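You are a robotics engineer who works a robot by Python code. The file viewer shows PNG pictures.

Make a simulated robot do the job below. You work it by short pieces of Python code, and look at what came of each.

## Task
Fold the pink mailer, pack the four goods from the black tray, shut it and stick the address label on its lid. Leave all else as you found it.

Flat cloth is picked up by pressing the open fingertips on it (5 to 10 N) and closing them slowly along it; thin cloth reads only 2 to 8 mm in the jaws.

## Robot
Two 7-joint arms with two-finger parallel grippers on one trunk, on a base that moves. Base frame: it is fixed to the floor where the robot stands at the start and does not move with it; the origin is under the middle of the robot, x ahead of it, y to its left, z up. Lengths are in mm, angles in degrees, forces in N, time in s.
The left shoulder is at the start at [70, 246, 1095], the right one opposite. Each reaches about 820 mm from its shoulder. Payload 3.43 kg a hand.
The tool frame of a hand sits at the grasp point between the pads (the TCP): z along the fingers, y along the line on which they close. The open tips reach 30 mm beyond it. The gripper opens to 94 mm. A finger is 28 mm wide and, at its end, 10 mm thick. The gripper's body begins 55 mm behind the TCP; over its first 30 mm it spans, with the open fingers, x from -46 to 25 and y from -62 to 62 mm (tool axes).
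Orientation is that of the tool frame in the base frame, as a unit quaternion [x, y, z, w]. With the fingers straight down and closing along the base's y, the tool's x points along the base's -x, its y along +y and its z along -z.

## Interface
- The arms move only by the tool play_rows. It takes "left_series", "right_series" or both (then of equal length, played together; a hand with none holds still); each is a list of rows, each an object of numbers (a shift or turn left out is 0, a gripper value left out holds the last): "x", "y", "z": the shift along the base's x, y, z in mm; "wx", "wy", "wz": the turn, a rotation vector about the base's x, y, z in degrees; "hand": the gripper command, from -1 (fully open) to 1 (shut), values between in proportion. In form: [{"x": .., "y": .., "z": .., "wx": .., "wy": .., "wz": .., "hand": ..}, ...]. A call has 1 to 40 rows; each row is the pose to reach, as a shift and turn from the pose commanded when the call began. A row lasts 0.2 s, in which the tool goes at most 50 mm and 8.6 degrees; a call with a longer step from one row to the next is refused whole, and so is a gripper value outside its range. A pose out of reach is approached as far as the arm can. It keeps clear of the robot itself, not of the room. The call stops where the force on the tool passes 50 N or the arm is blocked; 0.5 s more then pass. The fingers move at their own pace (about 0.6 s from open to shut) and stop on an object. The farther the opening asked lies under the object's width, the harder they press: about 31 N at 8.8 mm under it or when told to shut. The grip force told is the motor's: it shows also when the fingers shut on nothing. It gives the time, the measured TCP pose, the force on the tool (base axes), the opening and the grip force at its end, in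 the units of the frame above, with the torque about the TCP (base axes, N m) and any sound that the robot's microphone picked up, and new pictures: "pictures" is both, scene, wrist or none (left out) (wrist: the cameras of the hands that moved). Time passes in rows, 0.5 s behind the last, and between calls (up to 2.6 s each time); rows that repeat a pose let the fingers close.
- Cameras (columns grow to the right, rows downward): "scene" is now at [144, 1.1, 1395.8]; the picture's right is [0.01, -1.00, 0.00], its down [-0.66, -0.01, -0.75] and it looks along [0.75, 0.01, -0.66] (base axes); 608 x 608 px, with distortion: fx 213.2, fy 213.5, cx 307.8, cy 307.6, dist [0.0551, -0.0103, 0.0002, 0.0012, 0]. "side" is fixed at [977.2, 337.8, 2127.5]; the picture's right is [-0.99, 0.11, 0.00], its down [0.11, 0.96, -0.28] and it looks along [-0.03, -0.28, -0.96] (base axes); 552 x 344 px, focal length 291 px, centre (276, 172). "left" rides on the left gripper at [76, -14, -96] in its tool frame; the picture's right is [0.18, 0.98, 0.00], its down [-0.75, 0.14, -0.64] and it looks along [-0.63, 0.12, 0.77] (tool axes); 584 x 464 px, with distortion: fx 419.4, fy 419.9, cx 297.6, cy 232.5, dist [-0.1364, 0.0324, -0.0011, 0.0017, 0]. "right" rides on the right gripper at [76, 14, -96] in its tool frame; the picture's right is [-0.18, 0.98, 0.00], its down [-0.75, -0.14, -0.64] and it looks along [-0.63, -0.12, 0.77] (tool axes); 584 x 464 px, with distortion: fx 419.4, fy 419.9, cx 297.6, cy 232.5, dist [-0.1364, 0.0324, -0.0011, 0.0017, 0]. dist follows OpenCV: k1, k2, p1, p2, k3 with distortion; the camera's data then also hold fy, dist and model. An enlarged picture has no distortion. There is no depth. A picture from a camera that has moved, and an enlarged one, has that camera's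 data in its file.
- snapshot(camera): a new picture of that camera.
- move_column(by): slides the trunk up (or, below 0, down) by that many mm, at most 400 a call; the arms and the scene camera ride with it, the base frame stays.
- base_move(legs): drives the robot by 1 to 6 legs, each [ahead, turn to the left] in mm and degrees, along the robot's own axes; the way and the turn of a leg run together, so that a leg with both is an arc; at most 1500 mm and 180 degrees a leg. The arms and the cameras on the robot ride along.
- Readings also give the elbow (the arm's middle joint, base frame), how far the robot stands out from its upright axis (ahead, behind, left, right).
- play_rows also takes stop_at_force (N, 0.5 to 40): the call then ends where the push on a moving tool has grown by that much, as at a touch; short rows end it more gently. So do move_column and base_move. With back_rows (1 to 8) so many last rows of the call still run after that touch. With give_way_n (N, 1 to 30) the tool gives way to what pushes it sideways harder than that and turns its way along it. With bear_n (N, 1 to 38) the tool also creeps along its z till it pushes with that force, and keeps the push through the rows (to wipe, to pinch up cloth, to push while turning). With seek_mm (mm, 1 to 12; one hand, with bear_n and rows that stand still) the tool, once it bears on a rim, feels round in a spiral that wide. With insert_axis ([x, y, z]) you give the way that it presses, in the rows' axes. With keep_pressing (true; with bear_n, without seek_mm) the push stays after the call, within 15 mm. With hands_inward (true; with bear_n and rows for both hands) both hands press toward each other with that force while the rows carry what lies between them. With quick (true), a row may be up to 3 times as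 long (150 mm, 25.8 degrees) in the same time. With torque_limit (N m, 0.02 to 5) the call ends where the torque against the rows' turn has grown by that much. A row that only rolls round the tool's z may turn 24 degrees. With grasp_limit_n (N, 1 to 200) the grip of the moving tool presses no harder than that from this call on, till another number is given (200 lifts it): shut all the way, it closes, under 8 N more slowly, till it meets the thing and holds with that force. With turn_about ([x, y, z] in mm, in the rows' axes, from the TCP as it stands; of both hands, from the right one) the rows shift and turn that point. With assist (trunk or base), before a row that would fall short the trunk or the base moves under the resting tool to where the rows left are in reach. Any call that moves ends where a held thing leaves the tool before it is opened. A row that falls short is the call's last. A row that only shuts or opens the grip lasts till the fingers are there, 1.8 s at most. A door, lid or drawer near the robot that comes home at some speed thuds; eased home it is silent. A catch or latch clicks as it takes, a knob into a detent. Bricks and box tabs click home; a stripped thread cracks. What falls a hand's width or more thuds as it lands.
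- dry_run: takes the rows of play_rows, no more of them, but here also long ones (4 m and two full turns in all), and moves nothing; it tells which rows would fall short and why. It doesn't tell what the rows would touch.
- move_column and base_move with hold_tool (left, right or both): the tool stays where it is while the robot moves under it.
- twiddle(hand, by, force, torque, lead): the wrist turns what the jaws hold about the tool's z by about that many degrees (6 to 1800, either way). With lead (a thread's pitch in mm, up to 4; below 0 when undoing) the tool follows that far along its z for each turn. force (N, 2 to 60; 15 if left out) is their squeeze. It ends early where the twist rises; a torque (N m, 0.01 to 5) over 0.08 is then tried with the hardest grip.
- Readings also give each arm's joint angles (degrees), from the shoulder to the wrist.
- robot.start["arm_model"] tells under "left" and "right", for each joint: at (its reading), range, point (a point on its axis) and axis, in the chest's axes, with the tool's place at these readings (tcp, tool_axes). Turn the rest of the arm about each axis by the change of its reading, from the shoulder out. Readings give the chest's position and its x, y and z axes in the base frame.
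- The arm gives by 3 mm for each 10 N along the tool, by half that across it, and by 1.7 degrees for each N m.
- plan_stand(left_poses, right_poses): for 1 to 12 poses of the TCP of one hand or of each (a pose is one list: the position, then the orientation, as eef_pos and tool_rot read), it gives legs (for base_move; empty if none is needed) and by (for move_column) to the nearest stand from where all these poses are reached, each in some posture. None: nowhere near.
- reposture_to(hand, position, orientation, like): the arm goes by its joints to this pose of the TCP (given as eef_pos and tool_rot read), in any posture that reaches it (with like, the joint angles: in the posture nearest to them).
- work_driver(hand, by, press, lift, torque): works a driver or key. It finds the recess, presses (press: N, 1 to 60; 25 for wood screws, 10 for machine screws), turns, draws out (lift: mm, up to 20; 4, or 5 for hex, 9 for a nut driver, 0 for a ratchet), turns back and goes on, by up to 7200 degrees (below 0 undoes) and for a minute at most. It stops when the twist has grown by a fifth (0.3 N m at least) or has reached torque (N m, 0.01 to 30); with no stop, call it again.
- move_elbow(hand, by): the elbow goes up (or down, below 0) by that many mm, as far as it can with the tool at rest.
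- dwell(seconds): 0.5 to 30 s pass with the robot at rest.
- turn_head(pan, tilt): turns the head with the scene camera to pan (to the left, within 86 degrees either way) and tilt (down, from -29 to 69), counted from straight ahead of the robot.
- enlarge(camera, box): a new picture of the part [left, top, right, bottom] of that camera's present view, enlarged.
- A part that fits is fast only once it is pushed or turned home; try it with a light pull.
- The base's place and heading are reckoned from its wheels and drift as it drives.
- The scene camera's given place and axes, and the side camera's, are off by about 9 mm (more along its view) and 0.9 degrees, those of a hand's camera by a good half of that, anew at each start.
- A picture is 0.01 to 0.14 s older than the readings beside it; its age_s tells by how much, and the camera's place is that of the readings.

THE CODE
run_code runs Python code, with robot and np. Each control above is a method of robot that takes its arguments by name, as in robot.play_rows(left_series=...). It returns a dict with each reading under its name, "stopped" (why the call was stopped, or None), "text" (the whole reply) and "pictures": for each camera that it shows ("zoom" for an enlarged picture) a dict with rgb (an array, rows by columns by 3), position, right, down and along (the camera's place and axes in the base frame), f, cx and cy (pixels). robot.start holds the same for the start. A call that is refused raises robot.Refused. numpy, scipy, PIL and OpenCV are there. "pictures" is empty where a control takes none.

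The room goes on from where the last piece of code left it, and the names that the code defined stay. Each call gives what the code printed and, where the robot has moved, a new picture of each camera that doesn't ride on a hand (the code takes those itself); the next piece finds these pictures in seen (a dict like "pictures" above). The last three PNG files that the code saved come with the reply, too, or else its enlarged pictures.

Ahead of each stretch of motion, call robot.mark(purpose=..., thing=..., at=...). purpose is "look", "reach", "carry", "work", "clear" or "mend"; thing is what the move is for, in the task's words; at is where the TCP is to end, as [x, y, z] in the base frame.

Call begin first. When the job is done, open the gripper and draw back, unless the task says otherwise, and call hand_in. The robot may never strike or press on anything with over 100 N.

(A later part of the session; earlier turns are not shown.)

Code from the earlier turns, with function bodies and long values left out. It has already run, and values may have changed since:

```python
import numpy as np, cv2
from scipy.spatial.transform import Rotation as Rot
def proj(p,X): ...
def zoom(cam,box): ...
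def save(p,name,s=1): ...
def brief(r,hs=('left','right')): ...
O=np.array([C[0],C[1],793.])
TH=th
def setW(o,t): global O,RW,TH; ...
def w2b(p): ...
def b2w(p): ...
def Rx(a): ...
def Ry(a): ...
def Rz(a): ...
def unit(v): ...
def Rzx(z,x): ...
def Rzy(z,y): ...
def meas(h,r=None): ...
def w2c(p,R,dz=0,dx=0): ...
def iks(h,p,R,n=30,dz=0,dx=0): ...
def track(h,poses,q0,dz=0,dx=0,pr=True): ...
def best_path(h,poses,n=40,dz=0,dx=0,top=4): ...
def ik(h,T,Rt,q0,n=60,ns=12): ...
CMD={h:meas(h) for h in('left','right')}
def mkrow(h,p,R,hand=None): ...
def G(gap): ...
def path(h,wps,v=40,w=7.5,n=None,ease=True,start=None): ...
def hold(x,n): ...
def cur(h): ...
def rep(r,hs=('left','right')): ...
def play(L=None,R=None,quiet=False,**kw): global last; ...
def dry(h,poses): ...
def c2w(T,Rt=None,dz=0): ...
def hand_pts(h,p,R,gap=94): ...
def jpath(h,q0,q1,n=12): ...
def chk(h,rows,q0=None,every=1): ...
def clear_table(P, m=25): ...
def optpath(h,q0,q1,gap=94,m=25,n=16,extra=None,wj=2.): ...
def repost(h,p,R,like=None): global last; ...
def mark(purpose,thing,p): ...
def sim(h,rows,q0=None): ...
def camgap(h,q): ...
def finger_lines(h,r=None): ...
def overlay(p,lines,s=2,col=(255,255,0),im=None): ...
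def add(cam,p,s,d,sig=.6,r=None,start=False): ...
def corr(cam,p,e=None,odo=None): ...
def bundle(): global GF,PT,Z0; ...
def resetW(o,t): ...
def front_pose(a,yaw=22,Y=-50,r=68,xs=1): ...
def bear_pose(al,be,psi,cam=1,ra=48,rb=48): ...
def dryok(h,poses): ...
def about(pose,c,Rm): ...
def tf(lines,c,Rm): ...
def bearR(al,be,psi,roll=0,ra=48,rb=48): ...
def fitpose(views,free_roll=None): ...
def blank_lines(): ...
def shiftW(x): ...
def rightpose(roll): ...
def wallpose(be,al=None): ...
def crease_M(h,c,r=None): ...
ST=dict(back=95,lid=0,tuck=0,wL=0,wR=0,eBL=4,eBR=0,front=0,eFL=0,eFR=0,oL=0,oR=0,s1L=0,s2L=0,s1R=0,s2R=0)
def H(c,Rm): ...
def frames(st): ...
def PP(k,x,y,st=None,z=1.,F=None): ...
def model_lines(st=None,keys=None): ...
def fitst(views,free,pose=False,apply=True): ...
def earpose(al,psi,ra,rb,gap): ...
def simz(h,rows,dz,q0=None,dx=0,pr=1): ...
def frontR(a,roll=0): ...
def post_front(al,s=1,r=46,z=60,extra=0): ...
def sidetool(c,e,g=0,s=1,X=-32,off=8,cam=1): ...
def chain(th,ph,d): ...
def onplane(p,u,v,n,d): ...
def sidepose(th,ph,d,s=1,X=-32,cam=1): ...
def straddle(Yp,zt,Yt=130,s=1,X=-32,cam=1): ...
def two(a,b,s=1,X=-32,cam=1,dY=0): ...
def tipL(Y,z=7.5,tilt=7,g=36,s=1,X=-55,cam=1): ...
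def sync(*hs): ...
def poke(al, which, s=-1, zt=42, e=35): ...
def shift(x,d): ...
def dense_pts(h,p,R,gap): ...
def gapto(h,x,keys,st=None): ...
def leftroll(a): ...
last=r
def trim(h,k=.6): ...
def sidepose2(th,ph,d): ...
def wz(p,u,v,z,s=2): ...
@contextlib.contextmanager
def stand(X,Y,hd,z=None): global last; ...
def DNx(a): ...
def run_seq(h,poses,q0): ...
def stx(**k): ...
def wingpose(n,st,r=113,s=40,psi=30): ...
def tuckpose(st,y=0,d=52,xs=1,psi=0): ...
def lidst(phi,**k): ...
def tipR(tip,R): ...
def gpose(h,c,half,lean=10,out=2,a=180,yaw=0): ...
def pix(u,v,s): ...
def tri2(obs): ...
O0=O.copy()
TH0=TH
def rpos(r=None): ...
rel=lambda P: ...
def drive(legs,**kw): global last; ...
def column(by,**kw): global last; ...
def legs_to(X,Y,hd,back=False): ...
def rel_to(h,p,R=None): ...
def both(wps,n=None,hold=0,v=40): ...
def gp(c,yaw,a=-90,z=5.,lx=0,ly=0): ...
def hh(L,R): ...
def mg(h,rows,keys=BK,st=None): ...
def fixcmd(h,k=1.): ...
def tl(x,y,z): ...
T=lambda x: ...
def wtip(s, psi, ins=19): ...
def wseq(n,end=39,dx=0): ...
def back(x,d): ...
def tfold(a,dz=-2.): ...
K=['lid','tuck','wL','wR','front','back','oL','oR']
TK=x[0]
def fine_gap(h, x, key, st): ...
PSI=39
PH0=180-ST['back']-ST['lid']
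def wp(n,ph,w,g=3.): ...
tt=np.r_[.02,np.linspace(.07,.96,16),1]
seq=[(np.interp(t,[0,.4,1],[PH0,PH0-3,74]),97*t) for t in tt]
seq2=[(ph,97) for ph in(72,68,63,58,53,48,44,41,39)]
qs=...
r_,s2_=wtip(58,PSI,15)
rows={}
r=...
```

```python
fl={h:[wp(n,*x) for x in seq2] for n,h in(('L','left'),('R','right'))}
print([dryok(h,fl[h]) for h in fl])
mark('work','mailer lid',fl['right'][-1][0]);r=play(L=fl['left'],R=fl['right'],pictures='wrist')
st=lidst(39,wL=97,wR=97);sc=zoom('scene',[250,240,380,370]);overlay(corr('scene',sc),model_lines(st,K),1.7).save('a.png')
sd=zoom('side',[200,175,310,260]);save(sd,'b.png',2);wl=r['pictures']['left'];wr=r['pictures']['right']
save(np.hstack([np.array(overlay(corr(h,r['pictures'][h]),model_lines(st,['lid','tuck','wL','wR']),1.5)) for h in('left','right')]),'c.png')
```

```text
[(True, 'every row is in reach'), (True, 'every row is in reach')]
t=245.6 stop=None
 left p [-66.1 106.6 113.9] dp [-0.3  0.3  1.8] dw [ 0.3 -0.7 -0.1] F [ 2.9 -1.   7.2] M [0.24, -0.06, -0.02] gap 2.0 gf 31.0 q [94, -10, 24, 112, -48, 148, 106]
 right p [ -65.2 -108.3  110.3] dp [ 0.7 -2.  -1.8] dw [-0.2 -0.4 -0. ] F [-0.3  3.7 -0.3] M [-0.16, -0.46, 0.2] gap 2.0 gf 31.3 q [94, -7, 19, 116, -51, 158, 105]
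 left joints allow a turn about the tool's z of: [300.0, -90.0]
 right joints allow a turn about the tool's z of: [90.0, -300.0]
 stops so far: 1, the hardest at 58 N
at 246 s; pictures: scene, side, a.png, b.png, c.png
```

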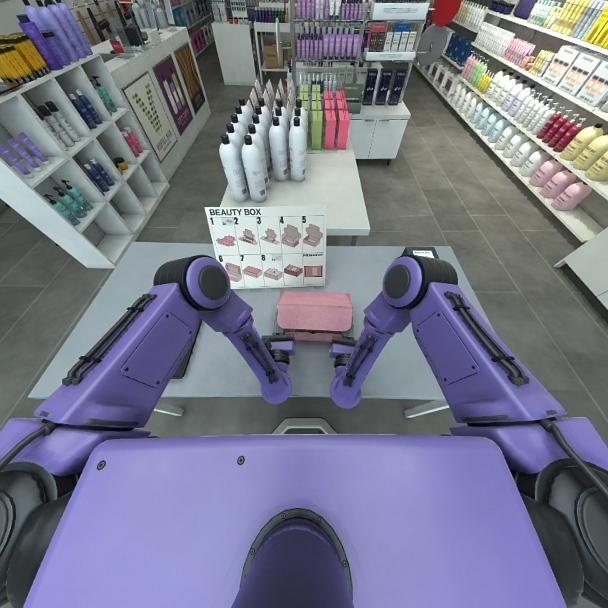

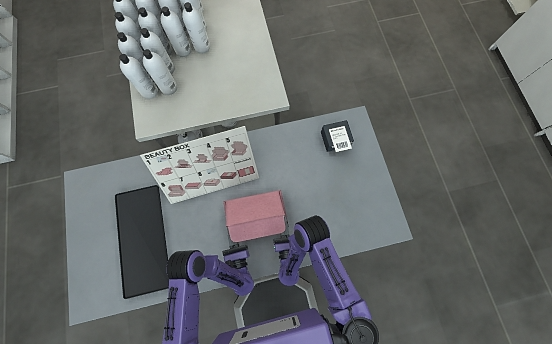

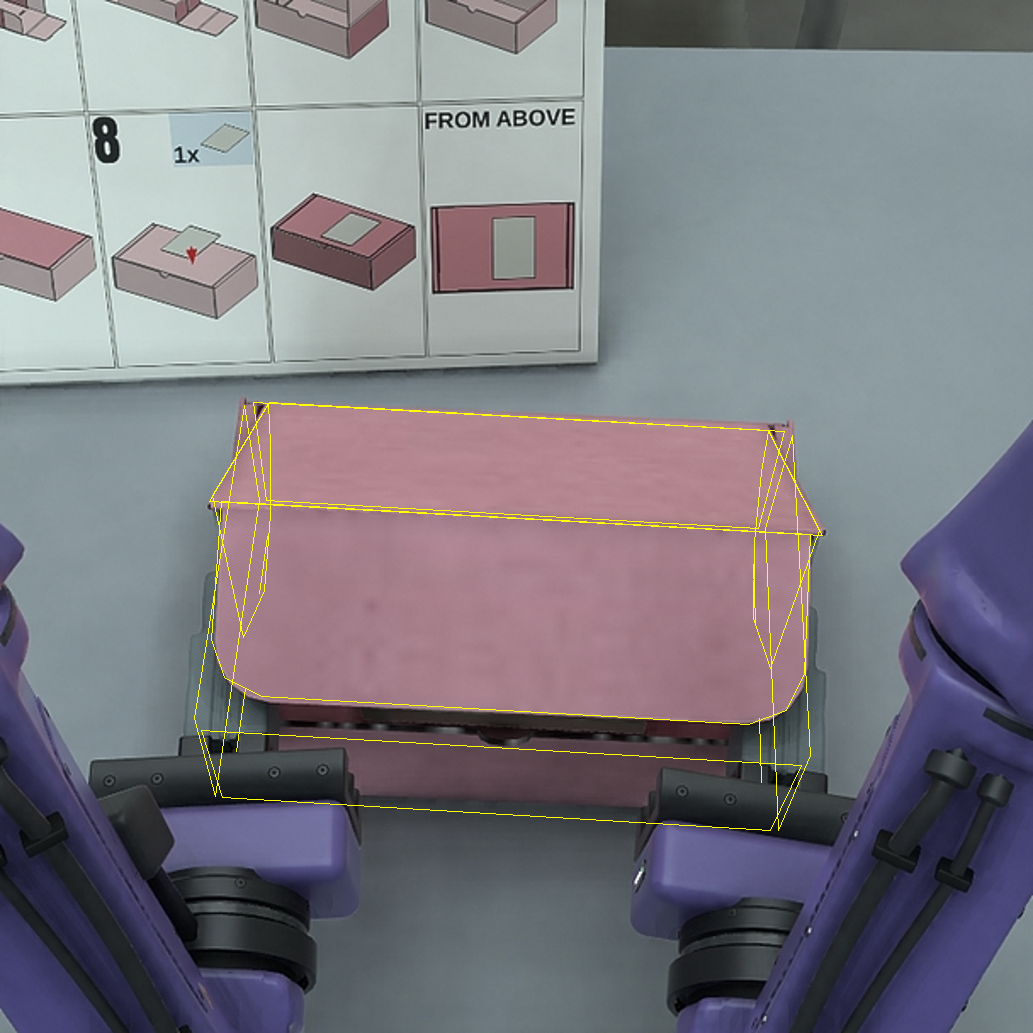

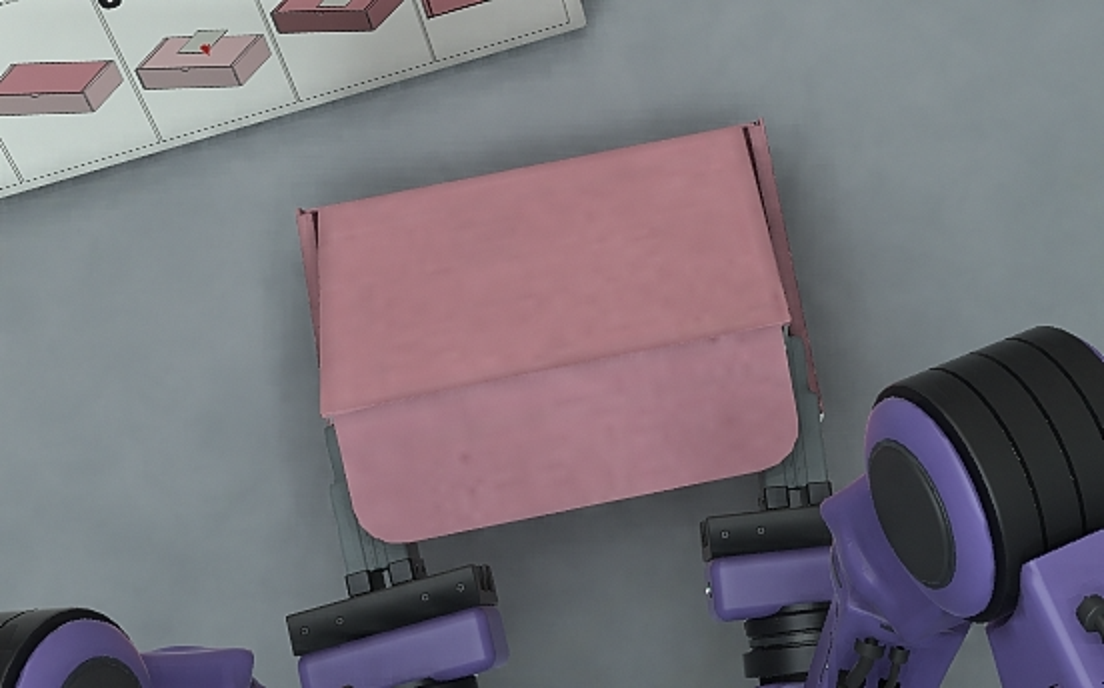

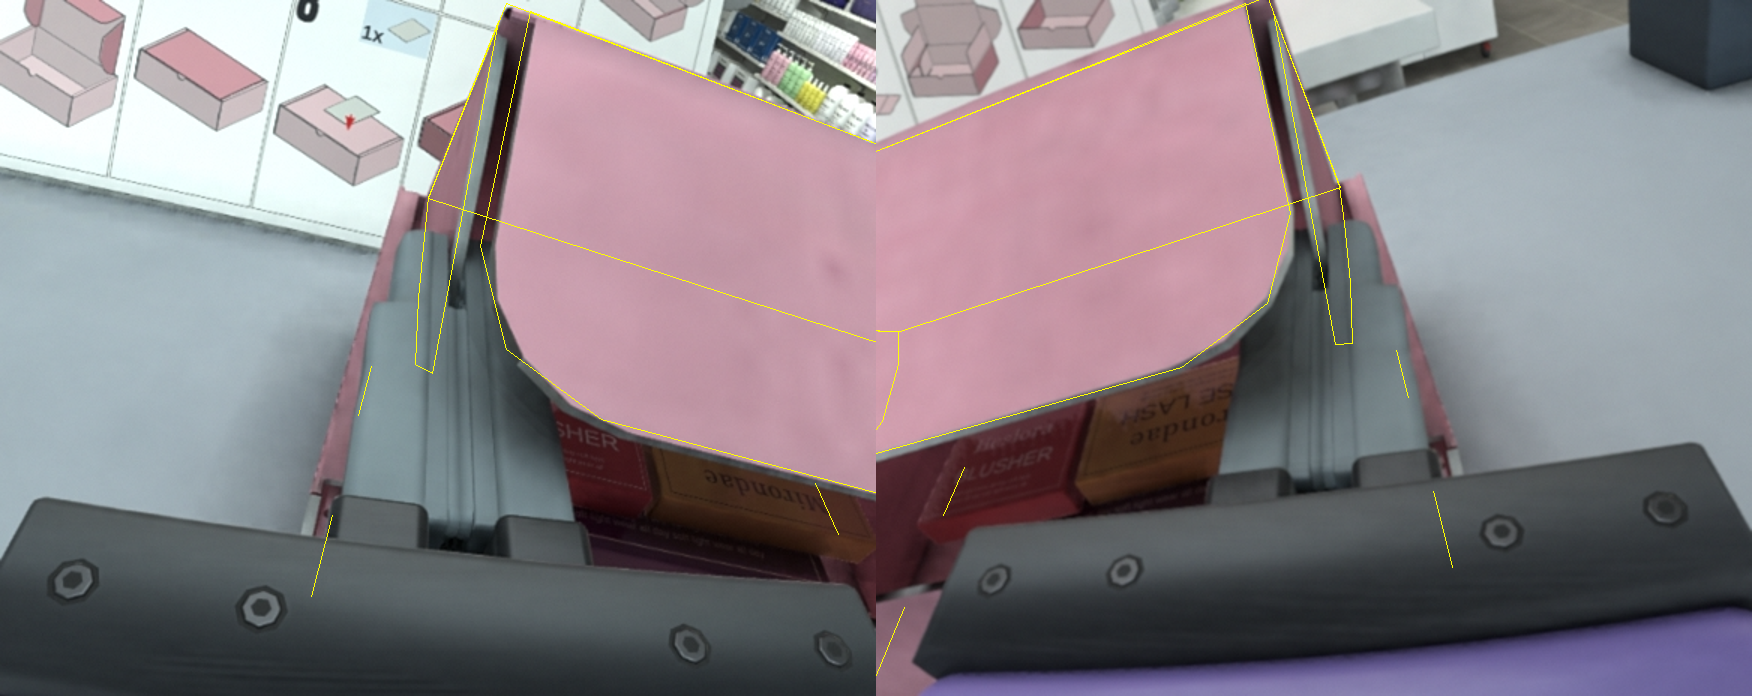

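```python
_corr0=corr if '_corr0' not in globals() else _corr0
bs=O0+Rz(TH0)@np.array([126.7,194.7,0]);da=TH-(TH0-0.1);tt_=O-(Rz(da)@(bs-[800,300,0])+[800,300,0]);ODO=[tt_[0],tt_[1],da];print(ODO)
def corr(cam,p,e=None,odo=None): return _corr0(cam,p,e,ODO if (cam=='side' and odo is None) else odo)
ST.update(lidst(39,wL=97,wR=97));ST['back']=90;ST['lid']=51
V=[('side',sd,2,[(('oL',80,203),(298,211)),(('oR',80,-203),(763,120)),(('lid',310.5,114.5),(321,415)),(('lid',310.5,-114.5),(790,321)),(('oR',-80,-203),(823,415)),(('lid',156.5,114.5),(319,210)),(('lid',156.5,-114.5),(745,127))]),
   ('scene',sc,1.7,[(('oL',80,203),(242,400)),(('oR',80,-203),(792,423)),(('lid',310.5,114.5),(209,506)),(('lid',310.5,-114.5),(825,533)),(('tuck',382,0),(508,714)),(('front',-80,0),(505,802))])]
x=fitst(V,['back','lid','tuck'],pose=True,apply=False)
print(last['left_elbow'],b2w(last['left_elbow']),b2w(last['right_elbow']),b2w(last['chest position']))
cz=zoom('scene',[298,258,330,284]);save(cz,'a.png',1.5);cz2=zoom('side',[232,162,260,182]);save(cz2,'b.png',1.8)
```

```text
[np.float64(3.5966337103207024), np.float64(5.918637900777412), np.float64(-0.4664895962852853)]
{'back': 90.9, 'lid': 50.6, 'tuck': 65.4} [ 5.2 -0.6  0.6] res [ 0.1  0.7 -1.2 -0.3  2.2  1.8  1.9  0.5  0.6  0.1  0.1  0.4 -1.9 -0.5  1.8 -1.  -0.6  0.3  1.4 -0.7 -0.5  0.4  0.  -1.5 -3.4  0.4]
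[1243.8, 351.1, 1215.5] [-166.4  210.4  414.5] [-140.4 -175.9  414. ] [-507.4    5.1  419.2]
at 246 s; pictures: a.png, b.png
```

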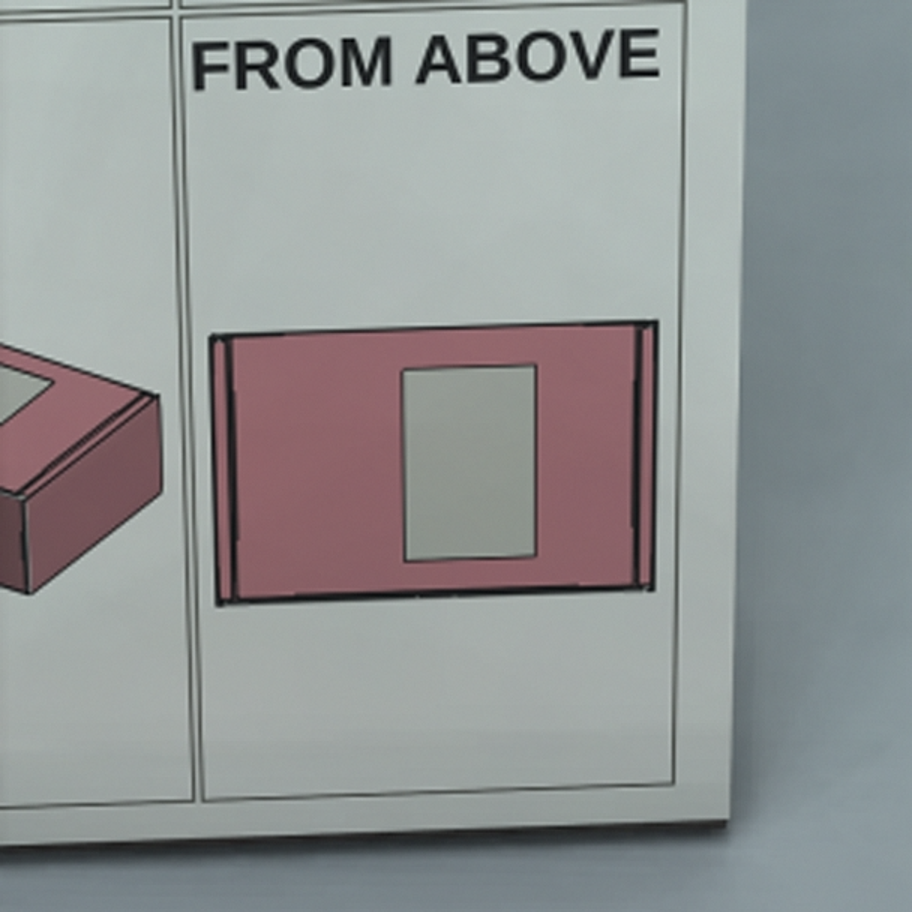

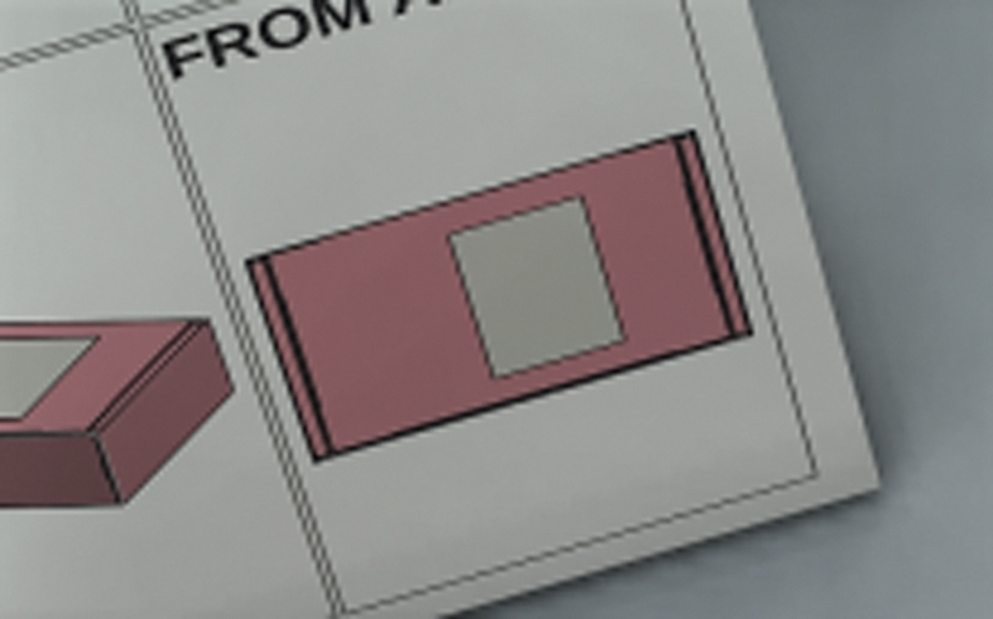

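```python
ST.update(back=x[0],lid=x[1],tuck=x[2]);shiftW(x[3:]);PH=180-ST['back']-ST['lid'];print(PH,rpos())
p0,R0=CMD['left'];zt=R0[:,2];print(p0,R0)
def lidpt(phi,r,y,off=1.35):
    F=frames(lidst(phi))['lid'];return (F@np.array([156.5+r,y,1-off,1]))[:3]
def Lpress(phi,r=78,y=12,lift=0):
    # rounded robot-side edge of the tip (radius 4) on the lid's outer face
    n=np.array([np.sin(np.radians(phi)),0,np.cos(np.radians(phi))]);c=lidpt(phi,r,y)+(4+lift)*n
    R=Ry(-6)@DNx(0);return (c-R@np.array([-10,0,26]),R,1)
a1=[(p0+[0,1,0],R0,G(12)),(p0+[0,3,0],R0,G(19)),(p0+[0,3.5,0]-8*zt,R0,G(19))]
Rp=lambda a,yaw=0:Rz(yaw)@Ry(a-90)@DNx(0)
print(Rp(0))
hv=Lpress(PH,lift=14)
a2=path('left',[(p0+[0,6,0]-30*zt,R0,G(19)),(np.array([-106,142,122.]),Rp(6,-6),G(10)),(np.array([-100,158,175.]),Rp(25,-8),1),(np.array([-55,135,228.]),Rp(52,-6),1),(np.array([10,50,212.]),Rp(78),1),hv],start=a1[-1],v=34,w=7.5)
st=stx(wL=89)
print([min(fine_gap('left',q,k,st) for k in('tuck','lid','oL','front')) for q in a1+a2]);print([fine_gap('left',q,'wL',st)[0] for q in a1+a2[:6]])
print(dryok('left',a1+a2+[Lpress(ph) for ph in(PH,30,20,10,0)]),hh(a1+a2,[CMD['right']+(1,)]))
qs,_=sim('left',a1+a2);print(np.round(qs[::3]))
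```

```text
38.51215769892774 [-508.7   10.3    2.8]
[-70.  107.7 112.1] [[-0.   0.1  1. ]
 [ 0.1 -1.   0.1]
 [ 1.   0.1 -0. ]]
[[ 0.  0.  1.]
 [ 0. -1.  0.]
 [ 1.  0. -0.]]
[(np.float64(11.6), 'fin+'), (np.float64(11.2), 'fin+'), (np.float64(11.2), 'fin+'), (np.float64(11.2), 'fin+'), (np.float64(11.7), 'fin+'), (np.float64(16.6), 'fin+'), (np.float64(20.5), 'fin+'), (np.float64(29.3), 'fin+'), (np.float64(33.5), 'tip+'), (np.float64(33.2), 'tip+'), (np.float64(32.3), 'tip+'), (np.float64(27.5), 'tip+'), (np.float64(21.2), 'tip+'), (np.float64(20.7), 'tip+'), (np.float64(26.2), 'tip+'), (np.float64(30.3), 'tip+'), (np.float64(29.7), 'tip+'), (np.float64(18.3), 'tip+'), (np.float64(12.5), 'tip+')]
[np.float64(-1.4), np.float64(1.8), np.float64(2.3), np.float64(8.2), np.float64(14.4), np.float64(20.9), np.float64(30.3), np.float64(39.2), np.float64(41.8)]
(True, 'every row is in reach') 84
Traceback (most recent call last):
  File "code137", line 17, in <module>
    qs,_=sim('left',a1+a2);print(np.round(qs[::3]))
                                          ~~^^^^^
TypeError: 'NoneType' object is not subscriptable
at 246 s; pictures: scene, side
```

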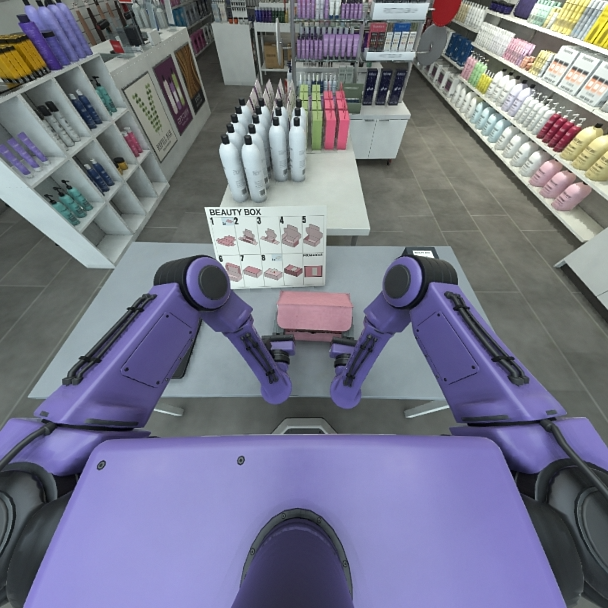

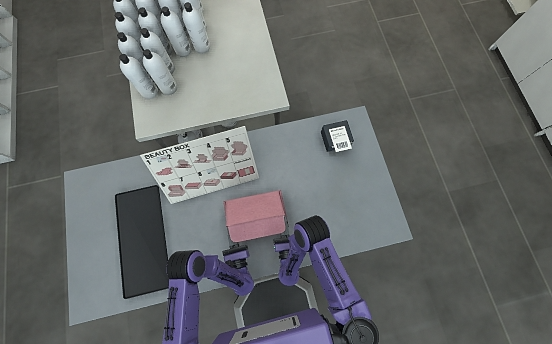

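```python
def wsd(h,rows):
    sh=c2w(np.array([70,246 if h=='left' else -246,0.]));return [int(np.linalg.norm(x[0]-190*x[1][:,2]-sh)) for x in rows]
print(wsd('left',a1+a2))
a2=path('left',[(p0+[0,6,0]-28*zt,R0,G(19)),(np.array([-100,140,120.]),Rp(3,3),G(10)),(np.array([-78,152,165.]),Rp(10,5),1),(np.array([-25,138,212.]),Rp(30,5),1),(np.array([22,70,212.]),Rp(60,2),1),hv],start=a1[-1],v=34,w=7.5)
print(wsd('left',a1+a2));print([min(fine_gap('left',q,k,st) for k in('tuck','lid','oL','front','wL')) for q in a2])
print(dryok('left',a1+a2+[Lpress(ph) for ph in(PH,30,20,10,0)]),hh(a1+a2,[CMD['right']+(1,)]))
qs,k=sim('left',a1+a2);print(k if qs is None else np.round(qs[::3]))
```

```text
[398, 398, 394, 385, 362, 335, 304, 274, 255, 252, 265, 290, 322, 363, 410, 458, 494, 525, 537]
[398, 398, 394, 385, 359, 331, 312, 304, 310, 326, 348, 375, 403, 432, 462, 493, 524, 537]
[(np.float64(7.9), 'tip-'), (np.float64(13.3), 'tip+'), (np.float64(20.0), 'fin+'), (np.float64(24.1), 'fin+'), (np.float64(18.9), 'fin+'), (np.float64(23.4), 'fin+'), (np.float64(30.1), 'fin+'), (np.float64(36.5), 'tip+'), (np.float64(39.7), 'tip-'), (np.float64(42.7), 'tip-'), (np.float64(44.4), 'tip-'), (np.float64(41.0), 'tip-'), (np.float64(31.4), 'tip-'), (np.float64(18.2), 'tip-'), (np.float64(12.5), 'tip+')]
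(True, 'every row is in reach') 84
[[ 92.  -6.  26. 112. -53. 148. 102.]
 [ 90.  -4.  27. 115. -66. 161.  89.]
 [ 95.  28.  42. 132. -52. 127.  86.]
 [ 96.  39.  65. 128.  -8.  98.  78.]
 [ 94.  30.  77. 111.  26.  90.  63.]
 [ 91.  17.  82.  87.  50.  91.  44.]]
at 246 s; pictures: scene, side
```

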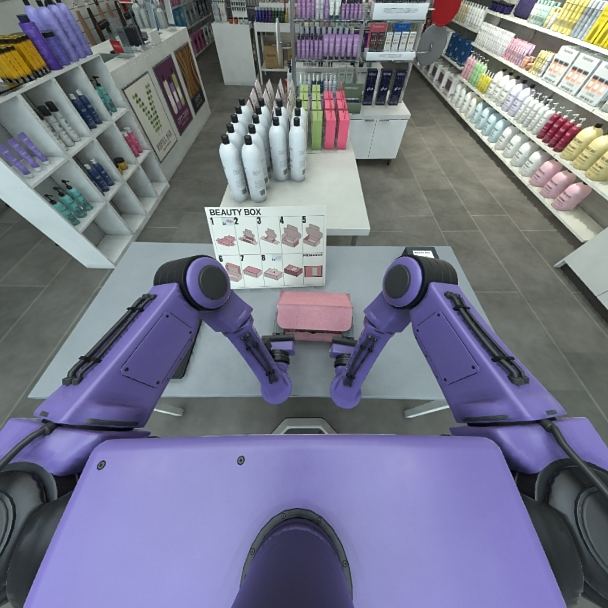

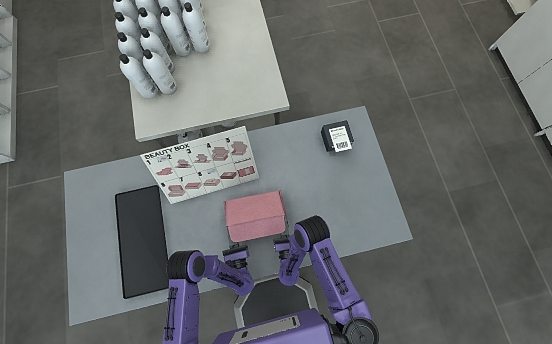

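```python
mark('clear','mailer lid wings',a1[-1][0]);r=play(L=a1+a2[:1],quiet=False)
mark('reach','mailer lid',hv[0]);r=play(L=a2[1:],pictures='wrist');wl=r['pictures']['left']
sc=zoom('scene',[250,240,380,370]);st=stx(wL=89);overlay(corr('scene',sc),model_lines(st,K),1.7).save('a.png');overlay(corr('left',wl),model_lines(st,K),1.6).save('b.png')
```

```text
t=246.9 stop=None
 left p [-97.3 113.1 112.4] dp [-1.1  1.7  0.3] dw [-0.2 -0.1 -0.2] F [-0.6 -0.6  0.5] M [0.01, -0.0, 0.01] gap 19.1 gf 0.0 q [95, -15, 22, 116, -48, 156, 106]
 right p [ -72.4 -106.7  110.5] dp [-0.2 -1.8 -1.6] dw [-0.3 -0.  -0. ] F [-0.6  0.4  1.6] M [-0.11, 0.07, 0.11] gap 1.9 gf 30.8 q [95, -6, 20, 117, -51, 158, 105]
 left joints allow a turn about the tool's z of: [290.0, -100.0]
 stops so far: 1, the hardest at 58 N
t=250.2 stop=None
 left p [ 36.4  14.4 169. ] dp [-0.6  2.4  0.9] dw [0.1 0.1 0.2] F [ 0.4 -0.6  0. ] M [0.0, 0.03, 0.02] gap 0.0 gf 24.1 q [96, 7, 72, 74, 70, 86, 38]
 right p [ -72.4 -106.8  110.5] dp [-0.2 -1.9 -1.6] dw [-0.2 -0.  -0.1] F [-0.6 -0.2  1.7] M [-0.06, -0.04, 0.03] gap 1.9 gf 31.3 q [95, -6, 20, 117, -51, 158, 105]
 left joints allow a turn about the tool's z of: [210.0, -140.0]
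 stops so far: 1, the hardest at 58 N
at 250 s; pictures: scene, side, a.png, b.png
```

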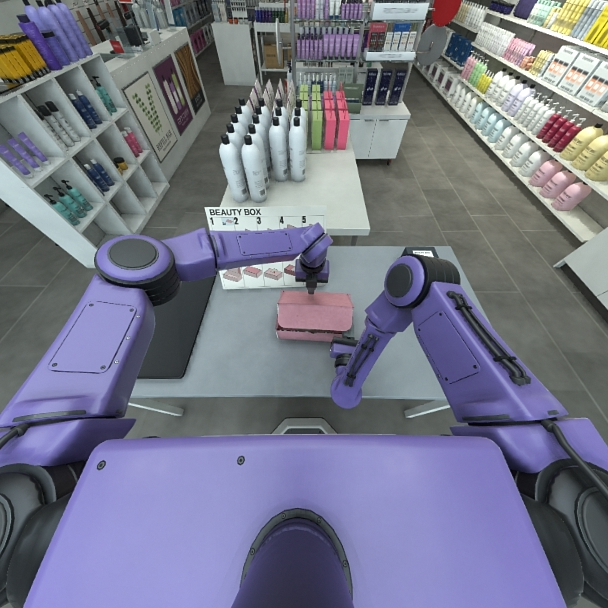

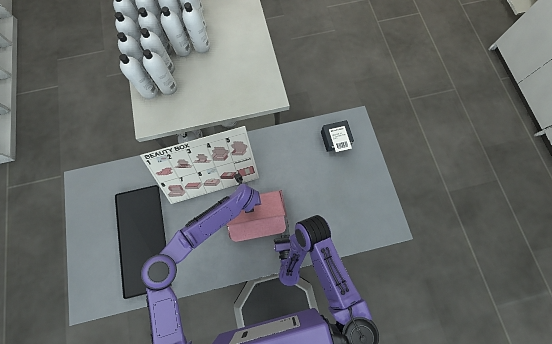

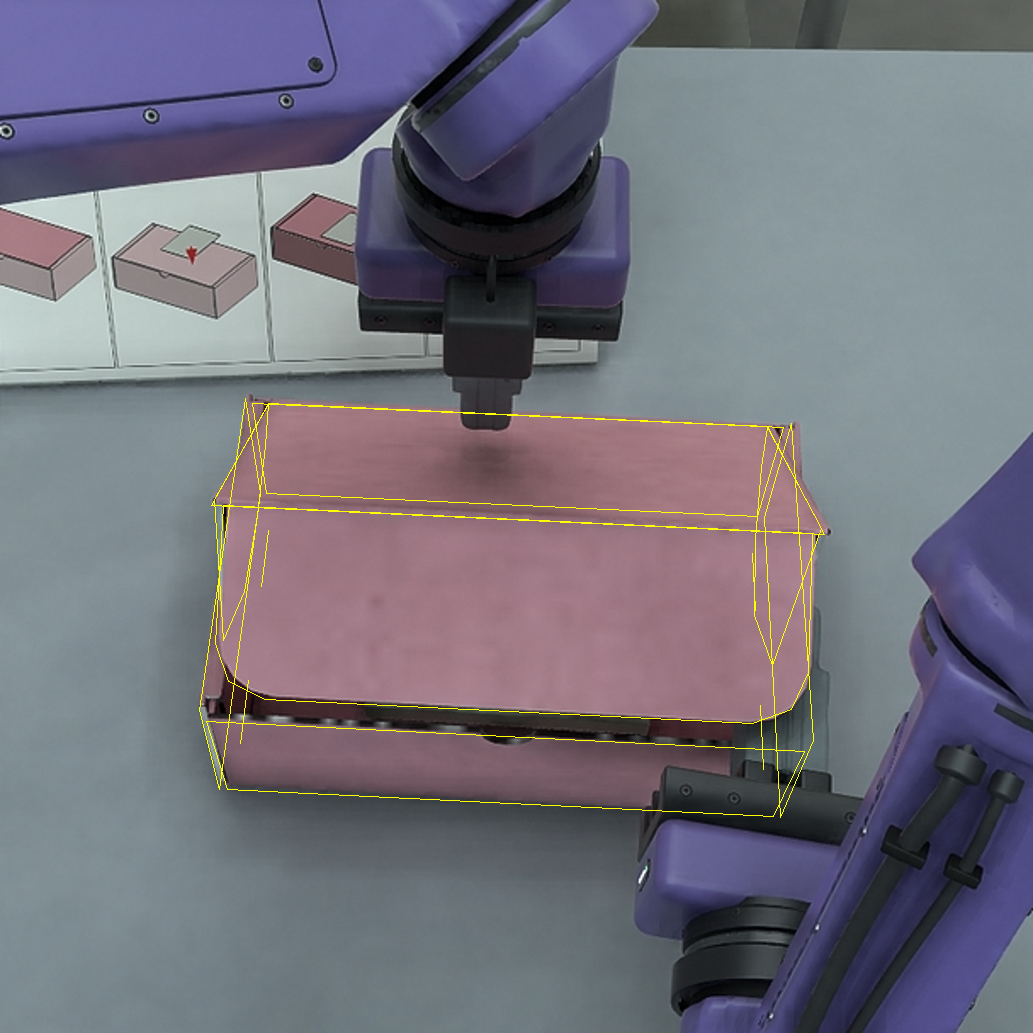

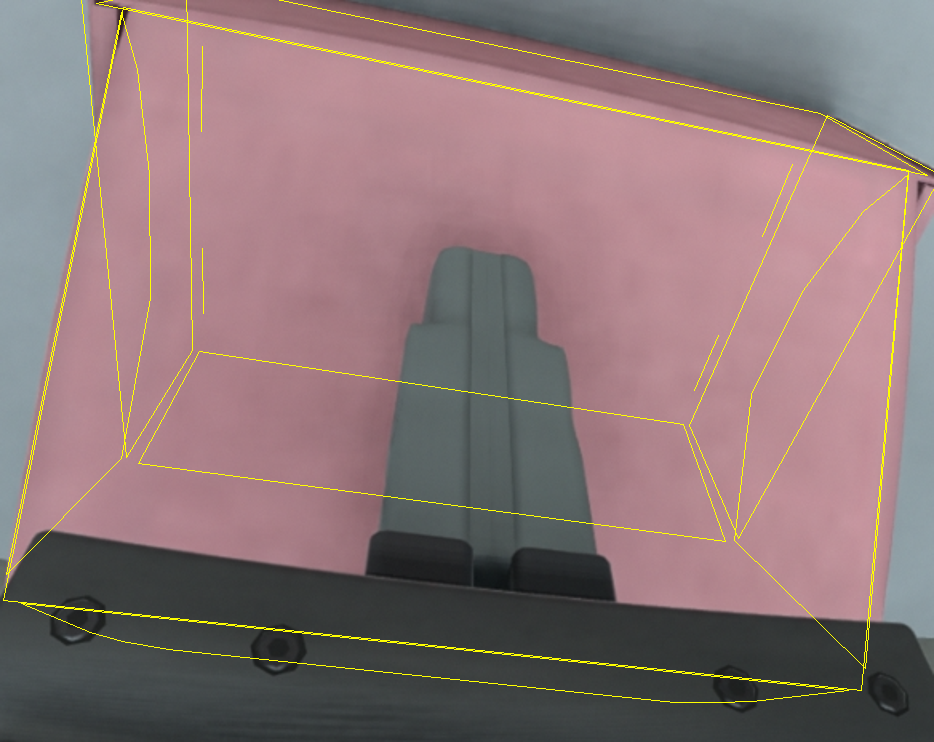

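```python
fixcmd('left',.6)
rows=[Lpress(PH,lift=l) for l in(10,6,3.5,2,.8,-.4,-1.6,-2.8,-4,-5)]
mark('reach','mailer lid',Lpress(PH)[0]);r=play(L=rows,stop_at_force=2.2)
print(meas('left')[0]-Lpress(PH)[0])
# the right hand's way to the tuck flap
def Rpush(phi,th,lift=0,d=50,y=-14,yaw=12,pitch=None):
    F=frames(lidst(phi,tuck=th))['tuck'];P=(F@np.array([310.5+d,y,1-1.35,1]))[:3];n=-F[:3,2];el=np.degrees(np.arcsin(n[2]))
    R=Rp(np.interp(el,[10,62],[8,28]) if pitch is None else pitch,yaw);c=P+(4+lift)*n
    return (c-R@np.array([-10,-6*np.sign(yaw),26]),R,1)
for a in((38.5,65.4),(36,85),(32,104),(24,104)):
    x=Rpush(*a);print(a,x[0],fine_gap('right',x,'tuck',lidst(a[0],tuck=a[1])),fine_gap('right',x,'front',ST),'tip',PP('tuck',382,0,lidst(a[0],tuck=a[1])))
```

```text
t=251.9 stop=stopped in row 6 (left hand): the force on the tool changed by as much as was asked; the commanded pose now lies on the row's line, as far along as the tool got
 left p [ 31.6  10.6 160. ] dp [0. 0. 0.] dw [0. 0. 0.] F [ 0.  -0.8  0.2] M [-0.01, -0.02, 0.03] gap 0.0 gf 24.3 q [95, 7, 72, 74, 69, 85, 40]
 right p [ -72.5 -106.8  110.3] dp [-0.3 -1.9 -1.8] dw [-0.2 -0.1 -0. ] F [-0.8  0.1  1. ] M [-0.07, -0.01, 0.07] gap 1.9 gf 31.0 q [95, -7, 20, 117, -51, 158, 105]
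 left joints allow a turn about the tool's z of: [210.0, -140.0]
 stops so far: 1, the hardest at 58 N
 stopped in row 6 (left hand): the force on the tool changed by as much as was asked; the commanded pose now lies on the row's line, as far along as the tool got
[ 3.2 -1.4  2.9]
(38.5, 65.4) [-105.3  -23.7  176.5] (np.float64(-1.4), 'tip+') (np.float64(71.9), 'tip+') tip [-105.4    0.   141. ]
(36, 85) [-101.9  -24.2  152. ] (np.float64(-1.4), 'tip+') (np.float64(50.5), 'tip-') tip [-92.7   0.  114. ]
(32, 104) [-94.1 -24.8 128. ] (np.float64(-1.4), 'tip+') (np.float64(32.4), 'tip-') tip [-73.9   0.   91.1]
(24, 104) [-98.4 -24.9 105.3] (np.float64(-1.4), 'tip+') (np.float64(10.5), 'tip-') tip [-74.3   0.   69.7]
at 252 s; pictures: scene, side
```

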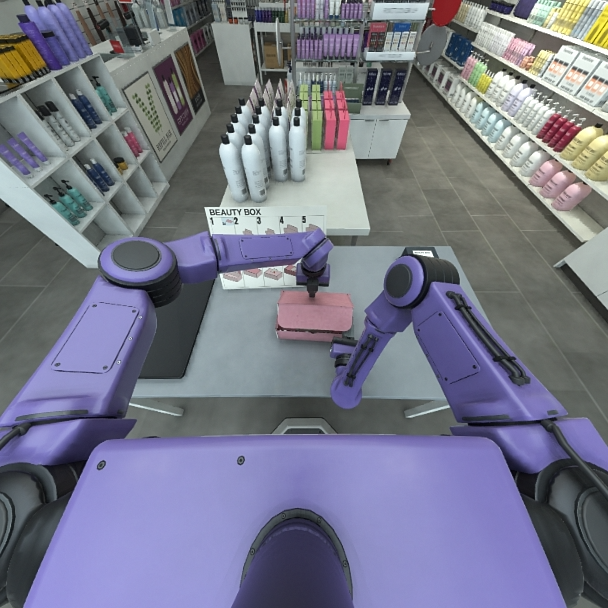

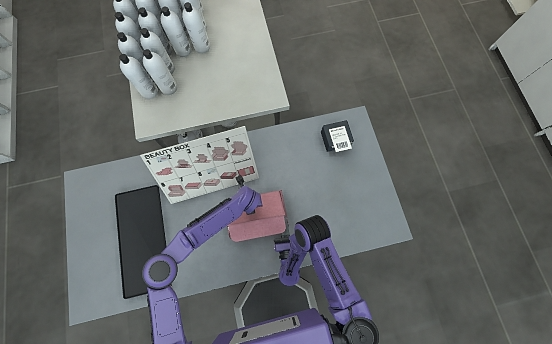

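```python
LO=meas('left')[0]-Lpress(PH)[0]-1.0*np.array([.62,0,.78])
def Lp(phi,lift=0): x=Lpress(phi,lift=lift);return (x[0]+LO,x[1],1)
p0,R0=CMD['right'];zt=R0[:,2];print(p0,zt)
TH_=ST['tuck'];PH1=33
RP=lambda ph,th,lift=0:Rpush(ph,th,lift,y=-12,yaw=10,pitch=np.interp(th,[65,104],[13,10]))
hv=RP(PH1,TH_,12)
b1=[(p0+[0,-1.5,0],R0,G(12)),(p0+[0,-3,0],R0,G(19)),(p0+[0,-4,0]-9*zt,Rz(3)@R0,G(19))]
b2=path('right',[(p0+[-28,-10,0],Rz(8)@R0,G(19)),(np.array([-106,-142,116.]),Rp(3,6),G(8)),(np.array([-108,-150,152.]),Rp(5,4),1),(np.array([-114,-105,180.]),Rp(8,5),1),(hv[0]+[0,-28,9],Rp(12,9),1),hv],start=b1[-1],v=28)
push=[RP(PH1,TH_,4)]+[RP(ph,th) for ph,th in((33,67),(33,73),(33,80),(32.5,87),(32,93),(31.5,98),(31,102),(31,104))]
down=[RP(ph,104) for ph in(29.5,28,26.5,25,23.5)]
print(wsd('right',b1+b2+push+down))
for ph in(PH,PH1):
    st=lidst(ph,wL=89,wR=89);print([min(fine_gap('right',q,k,st) for k in('tuck','wR','oR','front'))[0] for q in b1+b2])
print(dryok('right',b1+b2+push+down),hh([Lp(33)],b2+push))
qs,k=sim('right',b1+b2+push+down);print(k if qs is None else np.round(qs[::3]))
```

```text
[ -72.2 -104.9  112.1] [ 1.  -0.1 -0. ]
[377, 376, 368, 358, 338, 316, 289, 274, 271, 274, 281, 295, 302, 308, 313, 319, 325, 332, 338, 343, 347, 349, 351, 354, 357, 360, 363]
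[np.float64(-1.4), np.float64(-0.5), np.float64(-0.8), np.float64(5.4), np.float64(15.7), np.float64(20.9), np.float64(25.7), np.float64(8.6), np.float64(8.3), np.float64(8.8), np.float64(6.7), np.float64(1.0), np.float64(-1.3)]
[np.float64(-1.4), np.float64(-1.4), np.float64(-1.4), np.float64(-1.4), np.float64(2.9), np.float64(17.4), np.float64(24.2), np.float64(13.9), np.float64(18.1), np.float64(18.9), np.float64(17.6), np.float64(12.2), np.float64(9.0)]
(True, 'every row is in reach') 73
[[ 95.  -7.  19. 117. -49. 157. 107.]
 [ 97. -16.  13. 122. -49. 160. 113.]
 [107.  -7.  11. 136. -56. 156. 110.]
 [107.   6.  28. 140. -54. 146.  95.]
 [ 95.  11.  40. 134. -55. 139.  83.]
 [ 85.  19.  45. 130. -63. 134.  77.]
 [ 75.  26.  50. 126. -68. 126.  75.]
 [ 68.  30.  55. 124. -71. 120.  74.]
 [ 62.  32.  59. 122. -74. 117.  73.]]
at 252 s; pictures: scene, side
```

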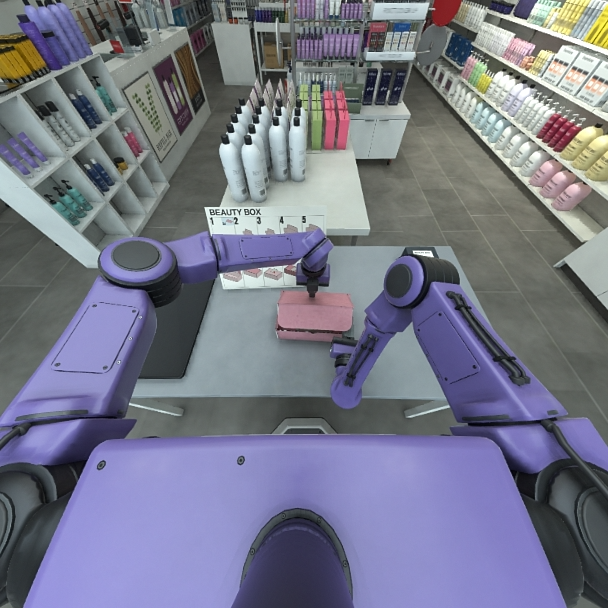

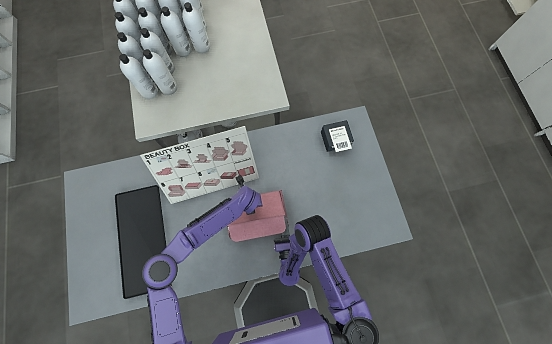

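```python
b1=[(p0+[0,-2,0],R0,G(12)),(p0+[0,-4.5,0],R0,G(20)),(p0+[0,-6,0]-9*zt,Rz(3)@R0,G(20))]
b2=path('right',[(p0+[-28,-12,0],Rz(8)@R0,G(20)),(np.array([-104,-142,116.]),Rp(3,6),G(8)),(np.array([-103,-152,150.]),Rp(3,4),1),(np.array([-108,-108,178.]),Rp(6,5),1),(hv[0]+[0,-28,9],Rp(11,9),1),hv],start=b1[-1],v=26)
print(dryok('right',b1+b2+push+down),wsd('right',b2))
mark('clear','mailer lid wings',b2[1][0]);r=play(R=b1+b2[:2])
if not r['stopped'] and 'out of reach' not in r['text']:
    mark('reach','mailer lid tuck flap',hv[0]);r=play(L=[Lp(ph) for ph in(38,36.5,35,33.7,33)],R=b2[2:],pictures='wrist');wr=r['pictures']['right']
    st=lidst(33,wL=89,wR=89);sc=zoom('scene',[250,240,380,370]);overlay(corr('scene',sc),model_lines(st,K),1.7).save('a.png');overlay(corr('right',wr),model_lines(st,['lid','tuck','front']),1.6).save('b.png')
    sd=zoom('side',[200,175,310,260]);overlay(corr('side',sd),model_lines(st,['lid','tuck','oL','oR']),2).save('c.png')
```

```text
(True, 'every row is in reach') [357, 337, 317, 295, 281, 279, 280, 284, 296, 302]
t=254.4 stop=None
 left p [ 31.9  10.5 160.2] dp [ 0.3 -0.   0.2] dw [ 0.1 -0.1  0. ] F [ 1.6 -0.8  1.5] M [-0.01, -0.04, 0.0] gap 0.0 gf 24.1 q [95, 7, 72, 74, 69, 85, 40]
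 right p [-104.5 -137.1  112.8] dp [-0.9 -2.  -1.3] dw [-0.3 -0.1  0.2] F [ 0.6 -0.4 -0.5] M [0.01, 0.02, -0.01] gap 11.8 gf 0.1 q [97, -14, 8, 126, -59, 163, 109]
 right joints allow a turn about the tool's z of: [60.0, -300.0]
 stops so far: 1, the hardest at 58 N
t=256.5 stop=None
 left p [ 25.8  10.8 153.9] dp [-0.4  0.2  0.5] dw [ 0.1  0.1 -0.3] F [ 1.3 -0.1  2.4] M [-0.01, -0.02, -0.03] gap 0.0 gf 24.5 q [94, 8, 71, 76, 69, 84, 40]
 right p [-123.6  -25.1  164. ] dp [-0.1 -3.2 -0.8] dw [-0.2 -0.1 -0.1] F [0.1 0.4 0.6] M [0.02, 0.02, 0.04] gap 0.0 gf 24.1 q [104, -1, 35, 134, -42, 138, 98]
 left joints allow a turn about the tool's z of: [210.0, -190.0]
 right joints allow a turn about the tool's z of: [110.0, -70.0]
 stops so far: 1, the hardest at 58 N
at 257 s; pictures: scene, side, a.png, b.png, c.png
```

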